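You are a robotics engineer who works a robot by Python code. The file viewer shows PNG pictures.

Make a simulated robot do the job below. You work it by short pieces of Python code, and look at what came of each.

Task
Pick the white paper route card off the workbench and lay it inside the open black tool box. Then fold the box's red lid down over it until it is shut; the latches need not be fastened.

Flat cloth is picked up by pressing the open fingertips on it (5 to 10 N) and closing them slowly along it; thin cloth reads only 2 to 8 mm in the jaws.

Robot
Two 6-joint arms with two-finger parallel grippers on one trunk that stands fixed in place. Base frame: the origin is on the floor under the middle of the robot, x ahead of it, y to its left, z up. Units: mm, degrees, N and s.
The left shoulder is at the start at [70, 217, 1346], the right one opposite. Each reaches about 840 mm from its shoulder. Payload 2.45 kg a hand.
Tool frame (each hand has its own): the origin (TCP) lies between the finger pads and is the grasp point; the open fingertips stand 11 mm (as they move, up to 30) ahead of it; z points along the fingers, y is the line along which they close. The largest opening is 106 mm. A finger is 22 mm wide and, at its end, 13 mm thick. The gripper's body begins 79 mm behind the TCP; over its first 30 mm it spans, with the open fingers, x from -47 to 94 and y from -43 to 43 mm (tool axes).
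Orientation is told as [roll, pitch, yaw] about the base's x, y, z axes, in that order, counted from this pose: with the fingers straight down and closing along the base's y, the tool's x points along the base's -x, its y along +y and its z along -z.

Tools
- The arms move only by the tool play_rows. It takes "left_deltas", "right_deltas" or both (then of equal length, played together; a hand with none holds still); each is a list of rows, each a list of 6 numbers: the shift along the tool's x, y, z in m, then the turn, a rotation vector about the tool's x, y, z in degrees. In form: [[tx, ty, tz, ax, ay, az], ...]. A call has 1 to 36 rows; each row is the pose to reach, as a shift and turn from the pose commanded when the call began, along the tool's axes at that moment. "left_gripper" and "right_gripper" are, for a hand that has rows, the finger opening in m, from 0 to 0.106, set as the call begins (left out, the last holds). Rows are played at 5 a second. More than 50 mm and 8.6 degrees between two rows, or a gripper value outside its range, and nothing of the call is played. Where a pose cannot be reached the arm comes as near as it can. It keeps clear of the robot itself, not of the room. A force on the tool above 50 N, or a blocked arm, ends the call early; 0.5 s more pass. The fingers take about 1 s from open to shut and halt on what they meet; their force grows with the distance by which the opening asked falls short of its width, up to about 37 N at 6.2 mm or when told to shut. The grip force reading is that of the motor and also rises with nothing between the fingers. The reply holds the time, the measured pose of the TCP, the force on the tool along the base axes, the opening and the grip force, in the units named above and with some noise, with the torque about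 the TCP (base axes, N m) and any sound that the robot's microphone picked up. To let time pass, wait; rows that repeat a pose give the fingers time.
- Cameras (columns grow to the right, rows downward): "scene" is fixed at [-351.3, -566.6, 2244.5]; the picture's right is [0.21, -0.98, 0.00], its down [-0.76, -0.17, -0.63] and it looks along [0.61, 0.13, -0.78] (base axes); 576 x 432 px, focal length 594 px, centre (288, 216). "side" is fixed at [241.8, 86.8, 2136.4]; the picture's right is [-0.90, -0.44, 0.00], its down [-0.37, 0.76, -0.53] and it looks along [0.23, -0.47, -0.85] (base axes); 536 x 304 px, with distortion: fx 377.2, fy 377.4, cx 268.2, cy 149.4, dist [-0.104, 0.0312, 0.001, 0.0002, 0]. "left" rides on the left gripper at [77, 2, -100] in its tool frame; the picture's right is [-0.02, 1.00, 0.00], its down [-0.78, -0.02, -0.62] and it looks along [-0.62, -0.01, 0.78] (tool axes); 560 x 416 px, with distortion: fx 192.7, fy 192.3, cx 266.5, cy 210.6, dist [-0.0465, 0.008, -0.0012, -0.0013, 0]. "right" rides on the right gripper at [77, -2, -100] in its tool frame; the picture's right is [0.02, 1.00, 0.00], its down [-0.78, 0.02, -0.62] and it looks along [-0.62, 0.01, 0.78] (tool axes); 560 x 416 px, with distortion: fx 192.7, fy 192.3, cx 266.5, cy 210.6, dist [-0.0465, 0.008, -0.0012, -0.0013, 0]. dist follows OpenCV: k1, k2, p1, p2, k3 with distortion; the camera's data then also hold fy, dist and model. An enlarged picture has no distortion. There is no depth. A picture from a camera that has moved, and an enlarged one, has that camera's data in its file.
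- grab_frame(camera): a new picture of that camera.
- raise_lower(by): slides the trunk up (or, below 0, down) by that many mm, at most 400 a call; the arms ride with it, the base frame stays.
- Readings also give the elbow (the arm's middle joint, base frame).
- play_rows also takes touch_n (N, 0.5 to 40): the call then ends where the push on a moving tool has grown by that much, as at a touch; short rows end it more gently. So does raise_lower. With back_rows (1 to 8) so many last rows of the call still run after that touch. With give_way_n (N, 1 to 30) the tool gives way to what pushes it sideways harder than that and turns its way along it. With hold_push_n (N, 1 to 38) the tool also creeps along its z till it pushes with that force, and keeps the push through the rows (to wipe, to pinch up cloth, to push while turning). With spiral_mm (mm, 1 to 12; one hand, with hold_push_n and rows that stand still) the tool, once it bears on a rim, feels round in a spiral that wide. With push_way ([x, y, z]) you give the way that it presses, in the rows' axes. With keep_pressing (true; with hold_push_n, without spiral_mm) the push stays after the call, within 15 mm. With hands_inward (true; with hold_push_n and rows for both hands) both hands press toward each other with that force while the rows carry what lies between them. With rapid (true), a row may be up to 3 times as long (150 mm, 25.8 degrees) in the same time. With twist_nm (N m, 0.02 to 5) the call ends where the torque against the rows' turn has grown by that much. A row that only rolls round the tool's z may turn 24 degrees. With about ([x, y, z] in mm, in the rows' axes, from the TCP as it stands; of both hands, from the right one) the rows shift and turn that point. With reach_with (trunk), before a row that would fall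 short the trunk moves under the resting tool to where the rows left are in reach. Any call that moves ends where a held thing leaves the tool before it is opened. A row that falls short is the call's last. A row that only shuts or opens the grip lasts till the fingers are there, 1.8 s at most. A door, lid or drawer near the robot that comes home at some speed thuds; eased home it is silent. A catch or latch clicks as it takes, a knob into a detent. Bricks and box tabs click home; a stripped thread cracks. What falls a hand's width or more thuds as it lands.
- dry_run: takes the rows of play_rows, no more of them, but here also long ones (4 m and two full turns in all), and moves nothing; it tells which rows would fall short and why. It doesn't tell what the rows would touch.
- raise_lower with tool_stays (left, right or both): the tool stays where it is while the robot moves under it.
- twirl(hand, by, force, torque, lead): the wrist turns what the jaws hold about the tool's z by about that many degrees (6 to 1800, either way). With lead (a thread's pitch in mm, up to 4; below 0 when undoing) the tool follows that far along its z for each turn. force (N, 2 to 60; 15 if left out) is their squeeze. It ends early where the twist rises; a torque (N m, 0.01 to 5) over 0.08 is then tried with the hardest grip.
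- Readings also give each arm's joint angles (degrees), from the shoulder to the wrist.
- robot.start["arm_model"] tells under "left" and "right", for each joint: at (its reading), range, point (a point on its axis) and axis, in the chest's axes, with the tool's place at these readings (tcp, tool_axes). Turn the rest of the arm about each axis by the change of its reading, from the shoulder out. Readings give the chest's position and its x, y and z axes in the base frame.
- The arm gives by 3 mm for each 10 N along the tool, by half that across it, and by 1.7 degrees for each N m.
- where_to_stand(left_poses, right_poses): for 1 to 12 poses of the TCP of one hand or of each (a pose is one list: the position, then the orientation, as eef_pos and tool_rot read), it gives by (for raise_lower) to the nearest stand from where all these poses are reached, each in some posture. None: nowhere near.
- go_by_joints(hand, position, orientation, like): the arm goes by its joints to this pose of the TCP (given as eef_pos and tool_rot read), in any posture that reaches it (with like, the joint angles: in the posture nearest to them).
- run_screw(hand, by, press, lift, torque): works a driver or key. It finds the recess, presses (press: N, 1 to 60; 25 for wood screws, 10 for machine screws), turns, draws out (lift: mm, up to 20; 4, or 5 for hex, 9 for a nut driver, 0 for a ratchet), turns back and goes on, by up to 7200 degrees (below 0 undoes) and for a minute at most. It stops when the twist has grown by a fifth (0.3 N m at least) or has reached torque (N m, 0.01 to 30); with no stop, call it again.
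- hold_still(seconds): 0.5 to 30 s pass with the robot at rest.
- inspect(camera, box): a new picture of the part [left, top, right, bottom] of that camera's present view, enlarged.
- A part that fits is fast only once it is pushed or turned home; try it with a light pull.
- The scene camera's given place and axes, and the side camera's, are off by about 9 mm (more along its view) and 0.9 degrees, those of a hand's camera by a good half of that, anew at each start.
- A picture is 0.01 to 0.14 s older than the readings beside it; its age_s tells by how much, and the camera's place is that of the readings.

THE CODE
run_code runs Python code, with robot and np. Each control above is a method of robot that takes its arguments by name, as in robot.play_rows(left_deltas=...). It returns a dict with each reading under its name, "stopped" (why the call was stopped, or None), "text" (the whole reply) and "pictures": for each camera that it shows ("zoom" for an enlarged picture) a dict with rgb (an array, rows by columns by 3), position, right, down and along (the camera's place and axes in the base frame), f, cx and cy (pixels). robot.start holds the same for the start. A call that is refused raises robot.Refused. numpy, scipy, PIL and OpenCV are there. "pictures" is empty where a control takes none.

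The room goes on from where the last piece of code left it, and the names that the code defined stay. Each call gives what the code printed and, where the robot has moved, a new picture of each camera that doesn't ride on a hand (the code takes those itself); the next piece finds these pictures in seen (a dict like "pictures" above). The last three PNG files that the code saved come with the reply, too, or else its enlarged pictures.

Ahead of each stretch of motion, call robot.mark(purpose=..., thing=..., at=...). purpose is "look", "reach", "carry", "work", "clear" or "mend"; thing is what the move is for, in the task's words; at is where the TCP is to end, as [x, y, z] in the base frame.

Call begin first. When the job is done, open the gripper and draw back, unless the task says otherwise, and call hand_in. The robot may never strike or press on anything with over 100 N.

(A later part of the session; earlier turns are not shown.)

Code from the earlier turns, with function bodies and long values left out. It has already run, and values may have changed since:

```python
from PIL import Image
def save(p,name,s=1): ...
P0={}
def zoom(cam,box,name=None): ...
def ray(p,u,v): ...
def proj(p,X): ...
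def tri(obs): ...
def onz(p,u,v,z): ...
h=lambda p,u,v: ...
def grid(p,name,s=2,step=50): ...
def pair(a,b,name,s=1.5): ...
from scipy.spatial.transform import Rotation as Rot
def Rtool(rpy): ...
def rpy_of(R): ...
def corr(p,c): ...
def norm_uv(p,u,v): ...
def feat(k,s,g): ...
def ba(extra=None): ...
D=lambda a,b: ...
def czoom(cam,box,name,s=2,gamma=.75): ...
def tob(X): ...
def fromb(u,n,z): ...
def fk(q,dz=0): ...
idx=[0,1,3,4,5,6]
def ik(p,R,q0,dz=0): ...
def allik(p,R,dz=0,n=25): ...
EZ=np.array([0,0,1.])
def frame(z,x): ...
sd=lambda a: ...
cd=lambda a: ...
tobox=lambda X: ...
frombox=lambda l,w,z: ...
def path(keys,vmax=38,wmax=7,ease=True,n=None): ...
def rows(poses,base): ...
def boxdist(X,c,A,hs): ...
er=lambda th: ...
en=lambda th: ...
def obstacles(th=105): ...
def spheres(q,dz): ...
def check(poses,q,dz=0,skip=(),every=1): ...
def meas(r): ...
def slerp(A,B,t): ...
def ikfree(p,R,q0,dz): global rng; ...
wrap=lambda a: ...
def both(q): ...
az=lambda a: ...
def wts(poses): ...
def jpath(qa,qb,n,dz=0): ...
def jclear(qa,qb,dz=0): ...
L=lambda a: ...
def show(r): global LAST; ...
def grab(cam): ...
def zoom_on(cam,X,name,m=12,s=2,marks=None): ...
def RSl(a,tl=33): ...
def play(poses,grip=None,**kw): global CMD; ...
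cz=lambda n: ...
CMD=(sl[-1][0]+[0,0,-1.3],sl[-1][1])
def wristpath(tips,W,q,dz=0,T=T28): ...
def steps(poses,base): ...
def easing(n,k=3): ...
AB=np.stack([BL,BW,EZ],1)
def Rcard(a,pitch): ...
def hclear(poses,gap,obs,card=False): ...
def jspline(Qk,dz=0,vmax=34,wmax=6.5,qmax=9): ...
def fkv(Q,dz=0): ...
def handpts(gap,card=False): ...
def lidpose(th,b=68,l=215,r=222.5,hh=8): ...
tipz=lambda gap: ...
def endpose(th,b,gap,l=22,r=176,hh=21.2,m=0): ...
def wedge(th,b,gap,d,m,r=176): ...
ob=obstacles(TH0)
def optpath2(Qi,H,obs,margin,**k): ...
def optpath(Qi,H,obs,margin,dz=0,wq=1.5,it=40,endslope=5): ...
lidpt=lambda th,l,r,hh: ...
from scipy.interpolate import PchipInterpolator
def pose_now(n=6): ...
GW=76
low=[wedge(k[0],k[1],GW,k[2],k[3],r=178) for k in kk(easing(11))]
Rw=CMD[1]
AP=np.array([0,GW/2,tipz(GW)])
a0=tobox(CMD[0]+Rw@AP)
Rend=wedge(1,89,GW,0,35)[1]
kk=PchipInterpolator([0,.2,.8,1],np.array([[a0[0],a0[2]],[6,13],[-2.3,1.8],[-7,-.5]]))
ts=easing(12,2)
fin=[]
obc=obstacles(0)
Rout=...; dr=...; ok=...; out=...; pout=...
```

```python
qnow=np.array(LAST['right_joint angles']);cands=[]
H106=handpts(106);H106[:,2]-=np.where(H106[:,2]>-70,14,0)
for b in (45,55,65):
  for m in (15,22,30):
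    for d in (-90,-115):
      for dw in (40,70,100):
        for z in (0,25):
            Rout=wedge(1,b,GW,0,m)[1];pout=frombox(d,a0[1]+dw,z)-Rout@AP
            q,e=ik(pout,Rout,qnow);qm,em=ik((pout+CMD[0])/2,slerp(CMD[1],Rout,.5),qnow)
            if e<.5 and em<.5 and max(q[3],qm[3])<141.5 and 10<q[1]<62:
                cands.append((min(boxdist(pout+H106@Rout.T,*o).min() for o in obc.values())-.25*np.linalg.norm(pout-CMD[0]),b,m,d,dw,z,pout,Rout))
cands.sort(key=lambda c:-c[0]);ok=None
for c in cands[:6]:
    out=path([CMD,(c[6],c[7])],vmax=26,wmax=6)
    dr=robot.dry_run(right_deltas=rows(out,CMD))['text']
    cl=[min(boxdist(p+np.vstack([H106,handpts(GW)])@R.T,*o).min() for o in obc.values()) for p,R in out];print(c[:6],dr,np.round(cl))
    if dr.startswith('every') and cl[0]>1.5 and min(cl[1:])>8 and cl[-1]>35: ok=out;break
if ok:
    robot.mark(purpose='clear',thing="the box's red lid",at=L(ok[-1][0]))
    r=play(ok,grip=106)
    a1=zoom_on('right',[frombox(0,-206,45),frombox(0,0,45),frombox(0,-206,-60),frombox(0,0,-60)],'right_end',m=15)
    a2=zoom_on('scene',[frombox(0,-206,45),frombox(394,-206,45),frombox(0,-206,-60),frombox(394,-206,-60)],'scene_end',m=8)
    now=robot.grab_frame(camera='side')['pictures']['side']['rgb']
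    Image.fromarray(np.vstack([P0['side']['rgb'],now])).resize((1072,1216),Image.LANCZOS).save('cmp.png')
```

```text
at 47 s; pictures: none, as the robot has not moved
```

```python
q0,_=ik(*CMD,qnow);rs=np.random.RandomState(1);Hc=np.vstack([H106,handpts(GW)[:60]])
Qc=q0+rs.uniform([-8,-35,0,-20,-40,-8,-25],[15,15,0,1,10,45,25],(1500,7));Qc[:,5]=np.maximum(Qc[:,5],-110)
tt=np.array([.04,.1,.2,.35,.55,.8,1]);C=[]
for t in tt:
    P_,R_,_=fkv(q0+(Qc-q0)*t);X=(P_[:,None]+np.einsum('nij,kj->nki',R_,Hc)).reshape(-1,3)
    C.append(np.min([boxdist(X,*obc[k]).reshape(len(P_),-1).min(1) for k in ('lid','wnear','bench')],0))
C=np.array(C);dist=np.linalg.norm(P_-CMD[0],axis=1);ang=np.degrees(Rot.from_matrix(R_@CMD[1].T).magnitude())
good=(np.diff(C,axis=0)>0).all(0)&(C[0]>2)&(C[-1]>65)&(Qc[:,1]>8)
order=[i for i in np.argsort(dist+2*ang-C[-1]) if good[i]];print(len(order));ok=None
for i in order[:6]:
    n=int(max(dist[i]/24,ang[i]/5.5))+3
    out=[fk(q0+(Qc[i]-q0)*t)[:2] for t in easing(n)]
    dr=robot.dry_run(right_deltas=rows(out,CMD))['text'];print(np.round(Qc[i]),tobox(out[-1][0])-tobox(CMD[0]),round(ang[i]),np.round(C[:,i]),dr)
    if dr.startswith('every'): ok=out;break
if ok:
    robot.mark(purpose='clear',thing="the box's red lid",at=L(ok[-1][0]))
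    r=play(ok,grip=106)
    save(grab('right'),'r.png',2)
    a2=zoom_on('scene',[frombox(0,-206,45),frombox(394,-206,45),frombox(0,-206,-60),frombox(394,-206,-60)],'scene_end',m=8)
    now=robot.grab_frame(camera='side')['pictures']['side']['rgb']
    Image.fromarray(np.vstack([P0['side']['rgb'],now])).resize((1072,1216),Image.LANCZOS).save('cmp.png')
```

```text
0
at 47 s; pictures: none, as the robot has not moved
```

```python
print(q0,np.round(np.percentile(C,[10,50,90,100],axis=1)))
cands=[]
for b in (30,40,50,60):
  for m in (0,10,20):
    for d in (-100,-125,-150):
      for dw in (60,100,140):
        for z in (-20,10):
            Rout=wedge(1,b,GW,0,m)[1];pout=frombox(d,a0[1]+dw,z)-Rout@AP
            q,e=ik(pout,Rout,np.array([-30,5,0,135,-30,-50,-40.]))
            if e<.5 and q[3]<141 and -5<q[1]<62:
                cands.append((round(min(boxdist(pout+H106@Rout.T,*o).min() for o in obc.values())),round(np.linalg.norm(pout-CMD[0])),b,m,d,dw,z,np.round(q[idx]),pout,Rout))
cands.sort(key=lambda c:-(c[0]-.3*c[1]+.5*c[2]))
for c in cands[:8]:
    out=path([CMD,(c[-2],c[-1])],vmax=30,wmax=7)
    dr=robot.dry_run(right_deltas=rows(out,CMD))['text']
    cl=[min(boxdist(p+Hc@R.T,*o).min() for o in obc.values()) for p,R in out];print(c[:8],dr[:110],np.round(cl))
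```

```text
[ -22.2   39.2    0.   139.7  -19.3 -103.8  -13.3] [[ -2.  -7. -19. -21. -21. -21. -21.]
 [ -0.  -1.  -6. -13. -12.  -7.  -2.]
 [  2.   2.   1.  -1.   5.  29.  53.]
 [  6.   8.   9.  18.  69. 123. 167.]]
(120, 143, 40, 0, -125, 60, 10, array([ -60.,    6.,  139., -113.,  -22.,   28.])) right hand would fall short: row 4, 5, 6, 7 (row 4: joint 3 at its end (1 is at the shoulder); short by 8.0 mm [  3.   9.  19.  22.  30.  43.  59.  75.  91. 102. 109. 111.]
(120, 145, 40, 0, -125, 60, -20, array([ -57.,    5.,  133., -124.,  -23.,   39.])) every row is in reach [  3.   9.  14.  14.  21.  35.  51.  68.  86. 101. 109. 111.]
(114, 142, 40, 10, -125, 60, -20, array([-58.,   9., 140., -76., -22.,  -6.])) right hand would fall short: row 4, 5, 6 (row 4: joint 3 at its end (1 is at the shoulder); short by 7.0 mm an [  3.  10.  13.  13.  23.  39.  57.  75.  91. 101. 104.]
(125, 163, 30, 0, -150, 60, 10, array([ -65.,   22.,  139., -115.,  -27.,   37.])) right hand would fall short: row 4, 5, 6, 7, 8, 9, 10, 11, 12, 13 (row 4: joint 3 at its end (1 is at the shou [  3.  10.  19.  21.  30.  44.  61.  78.  96. 114. 125. 125. 125.]
(124, 165, 30, 0, -150, 60, -20, array([ -62.,   16.,  133., -130.,  -24.,   50.])) right hand would fall short: row 4, 5, 6 (row 4: joint 3 at its end (1 is at the shoulder); short by 9.0 mm an [  3.  10.  14.  13.  22.  37.  54.  72.  90. 109. 124. 124. 124.]
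(116, 162, 40, 0, -125, 100, -20, array([ -50.,   -5.,  130., -129.,  -14.,   36.])) every row is in reach [  3.   9.  14.  14.  21.  35.  51.  68.  86. 101. 109. 111.]
(97, 126, 50, 0, -100, 60, -20, array([ -52.,   -4.,  131., -117.,  -24.,   26.])) every row is in reach [ 2.  8. 14. 14. 19. 32. 47. 63. 77. 85. 87.]
(110, 161, 40, 10, -125, 100, -20, array([-49.,  -5., 138., -53., -14., -39.])) every row is in reach [  3.  10.  13.  13.  23.  39.  57.  75.  91. 101. 104.]
at 47 s; pictures: scene, side
```

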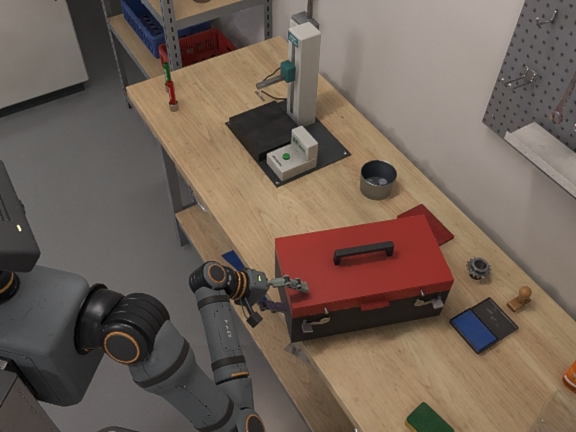

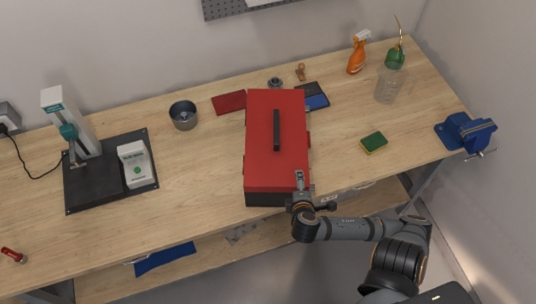

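```python
Rout=wedge(1,82,GW,0,25)[1];pout=frombox(-38,a0[1]+10,0)-Rout@AP
out=path([CMD,(pout,Rout)],vmax=20,wmax=5)
dr=robot.dry_run(right_deltas=rows(out,CMD))['text'];print(dr)
cl=[min(boxdist(p+Hc@R.T,*o).min() for o in obc.values()) for p,R in out+[(pout+EZ*z,Rout) for z in (20,40,60,80,112)]];print(np.round(cl))
if dr.startswith('every') and min(cl[1:])>8:
    robot.mark(purpose='clear',thing="the box's red lid",at=L(pout+EZ*112))
    r=play(out,grip=106)
    r=robot.raise_lower(by=112);show(r)
    save(grab('right'),'r.png',2)
    a2=zoom_on('scene',[frombox(0,-206,45),frombox(394,-206,45),frombox(0,-206,-60),frombox(394,-206,-60)],'scene_end',m=8)
    now=robot.grab_frame(camera='side')['pictures']['side']['rgb']
    Image.fromarray(np.vstack([P0['side']['rgb'],now])).resize((1072,1216),Image.LANCZOS).save('cmp.png')
```

```text
every row is in reach
[ 2.  8. 16. 20. 21. 22. 30. 30. 33. 42. 64.]
at 47 s; pictures: scene, side
```

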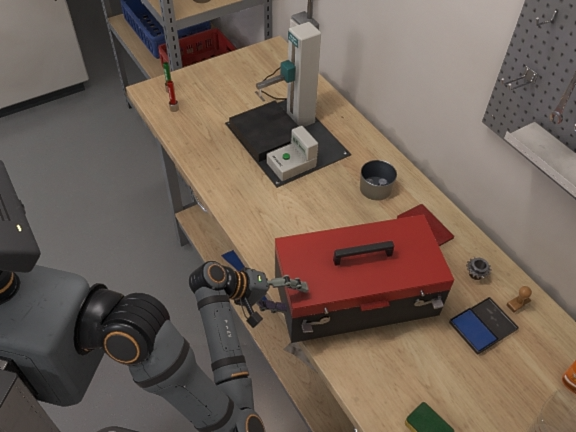

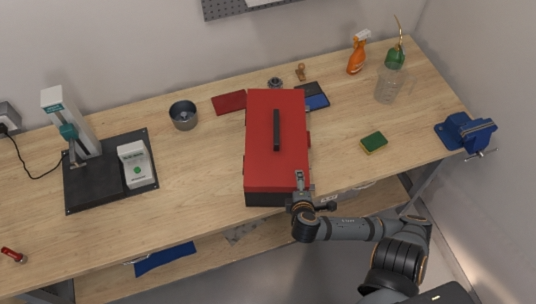

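```python
Rout=wedge(1,41,GW,0,3)[1];pout=frombox(-122,a0[1]+78,-20)-Rout@AP
out=path([CMD,(pout,Rout)],vmax=28,wmax=6.5)
dr=robot.dry_run(right_deltas=rows(out,CMD))['text'];print(dr)
cl=[min(boxdist(p+Hc@R.T,*o).min() for o in obc.values()) for p,R in out];print(np.round(cl))
if dr.startswith('every') and cl[0]>1.5 and min(cl[2:])>10:
    robot.mark(purpose='clear',thing="the box's red lid",at=L(pout))
    r=play(out,grip=106)
    a1=zoom_on('side',[frombox(0,-206,45),frombox(0,0,45),frombox(0,-206,-124),frombox(0,0,-124)],'side_end',m=10)
    a2=zoom_on('scene',[frombox(0,-206,45),frombox(394,-206,45),frombox(0,-206,-60),frombox(394,-206,-60)],'scene_end',m=8)
    now=robot.grab_frame(camera='side')['pictures']['side']['rgb']
    Image.fromarray(np.vstack([P0['side']['rgb'],now])).resize((1072,1216),Image.LANCZOS).save('cmp.png')
```

```text
every row is in reach
[  3.   9.  14.  13.  19.  32.  48.  64.  81.  96. 104. 107.]
t 49.9 stopped None
  right_eef_pos [369.8, -272.6, 1045.6]
  right_tool_rot [-86.1, 0.6, 74.2]
  right_ft_force [-0.3, 0.4, -0.6]
  right_ft_torque [0.02, 0.01, -0.01]
  right_finger_gap 105.9
  right_grip_force 0.0
  right_joint angles [-53.5, -0.6, 0.0, 133.5, -111.1, -16.5, 22.1]
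  chest position [2.2, 1.4, 1346.0]
  > right joints allow a turn about the tool's z of: [150.0, -190.0]
  off goal [-0.8  2.  -0.1] [ 0.1  0.1 -0.2]
side_end [[950.0, 172.0], [121.0, 168.0], [891.0, 438.0], [153.0, 434.0]]
scene_end [[57.0, 450.0], [1103.0, 266.0], [50.0, 595.0], [1040.0, 416.0]]
at 50 s; pictures: scene, side, side_end.png, scene_end.png, cmp.png
```

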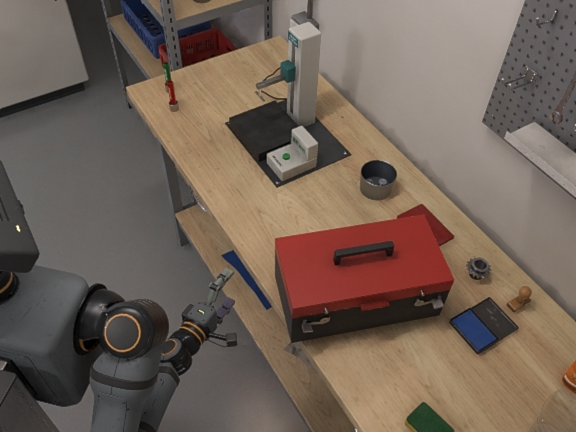

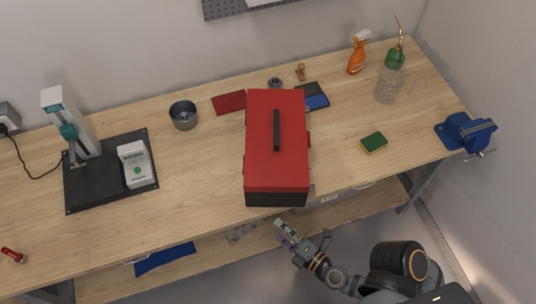

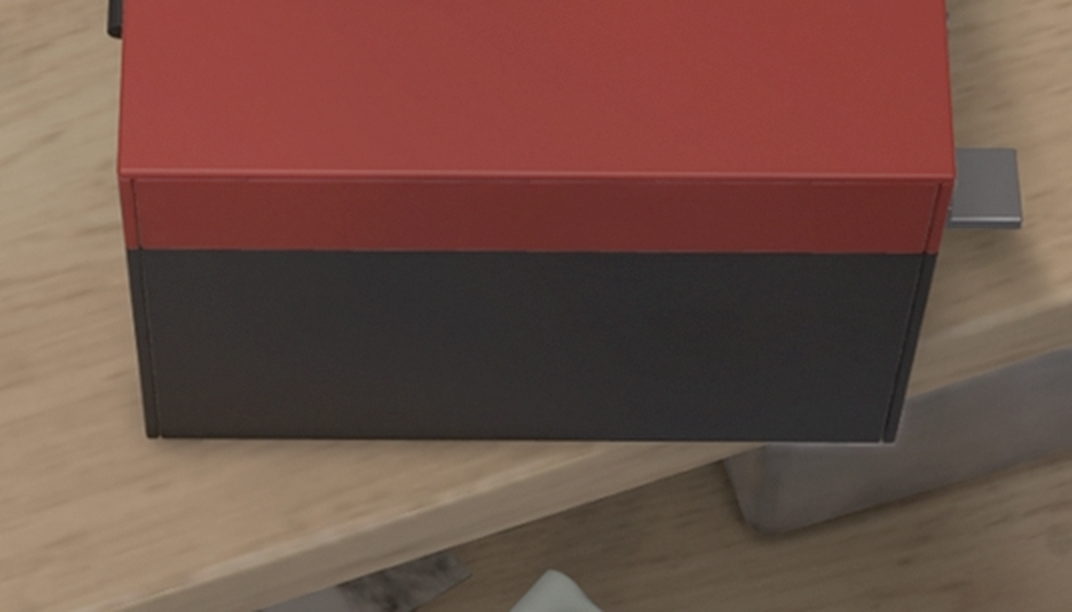

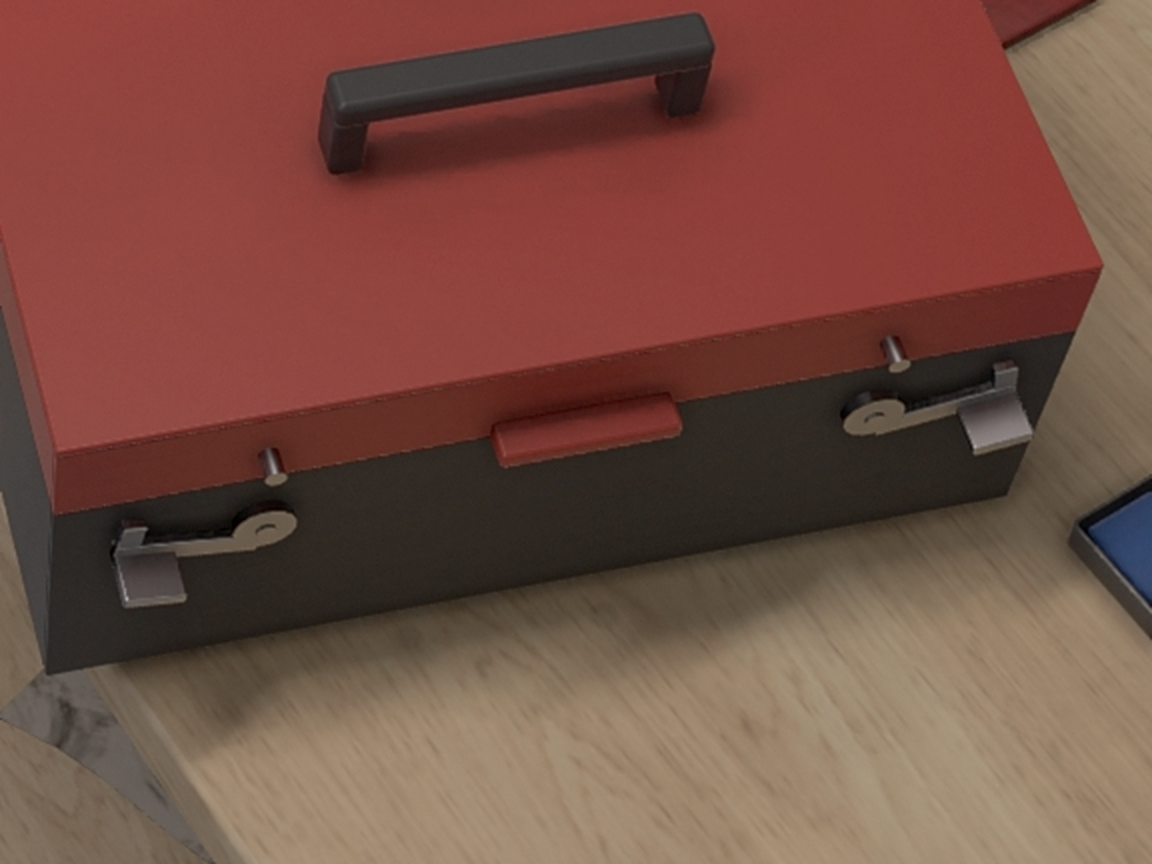

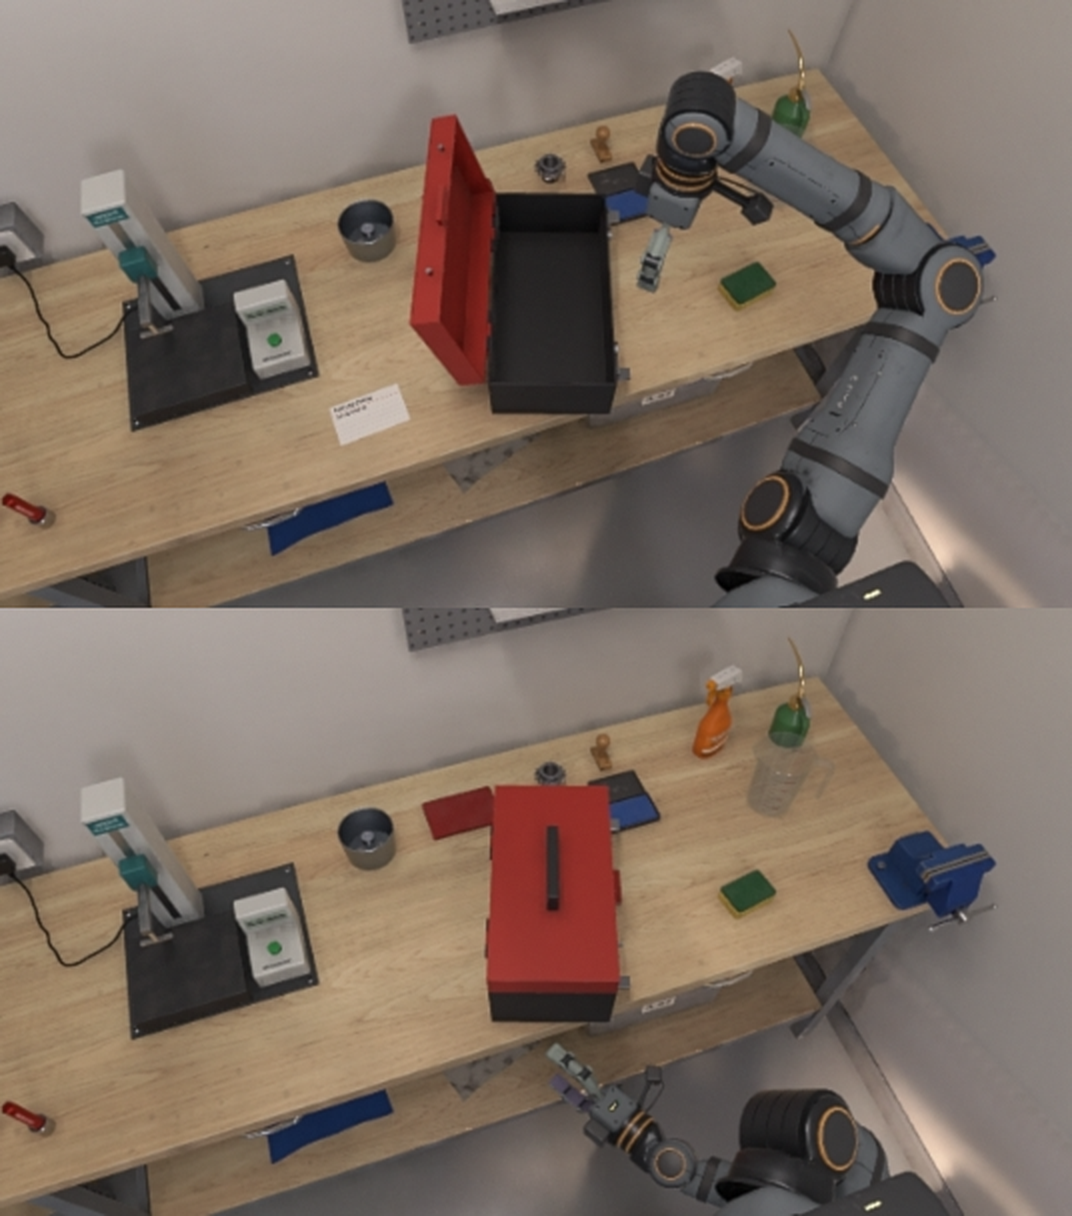

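Request:
hand_in()

```text
Handed in.
```

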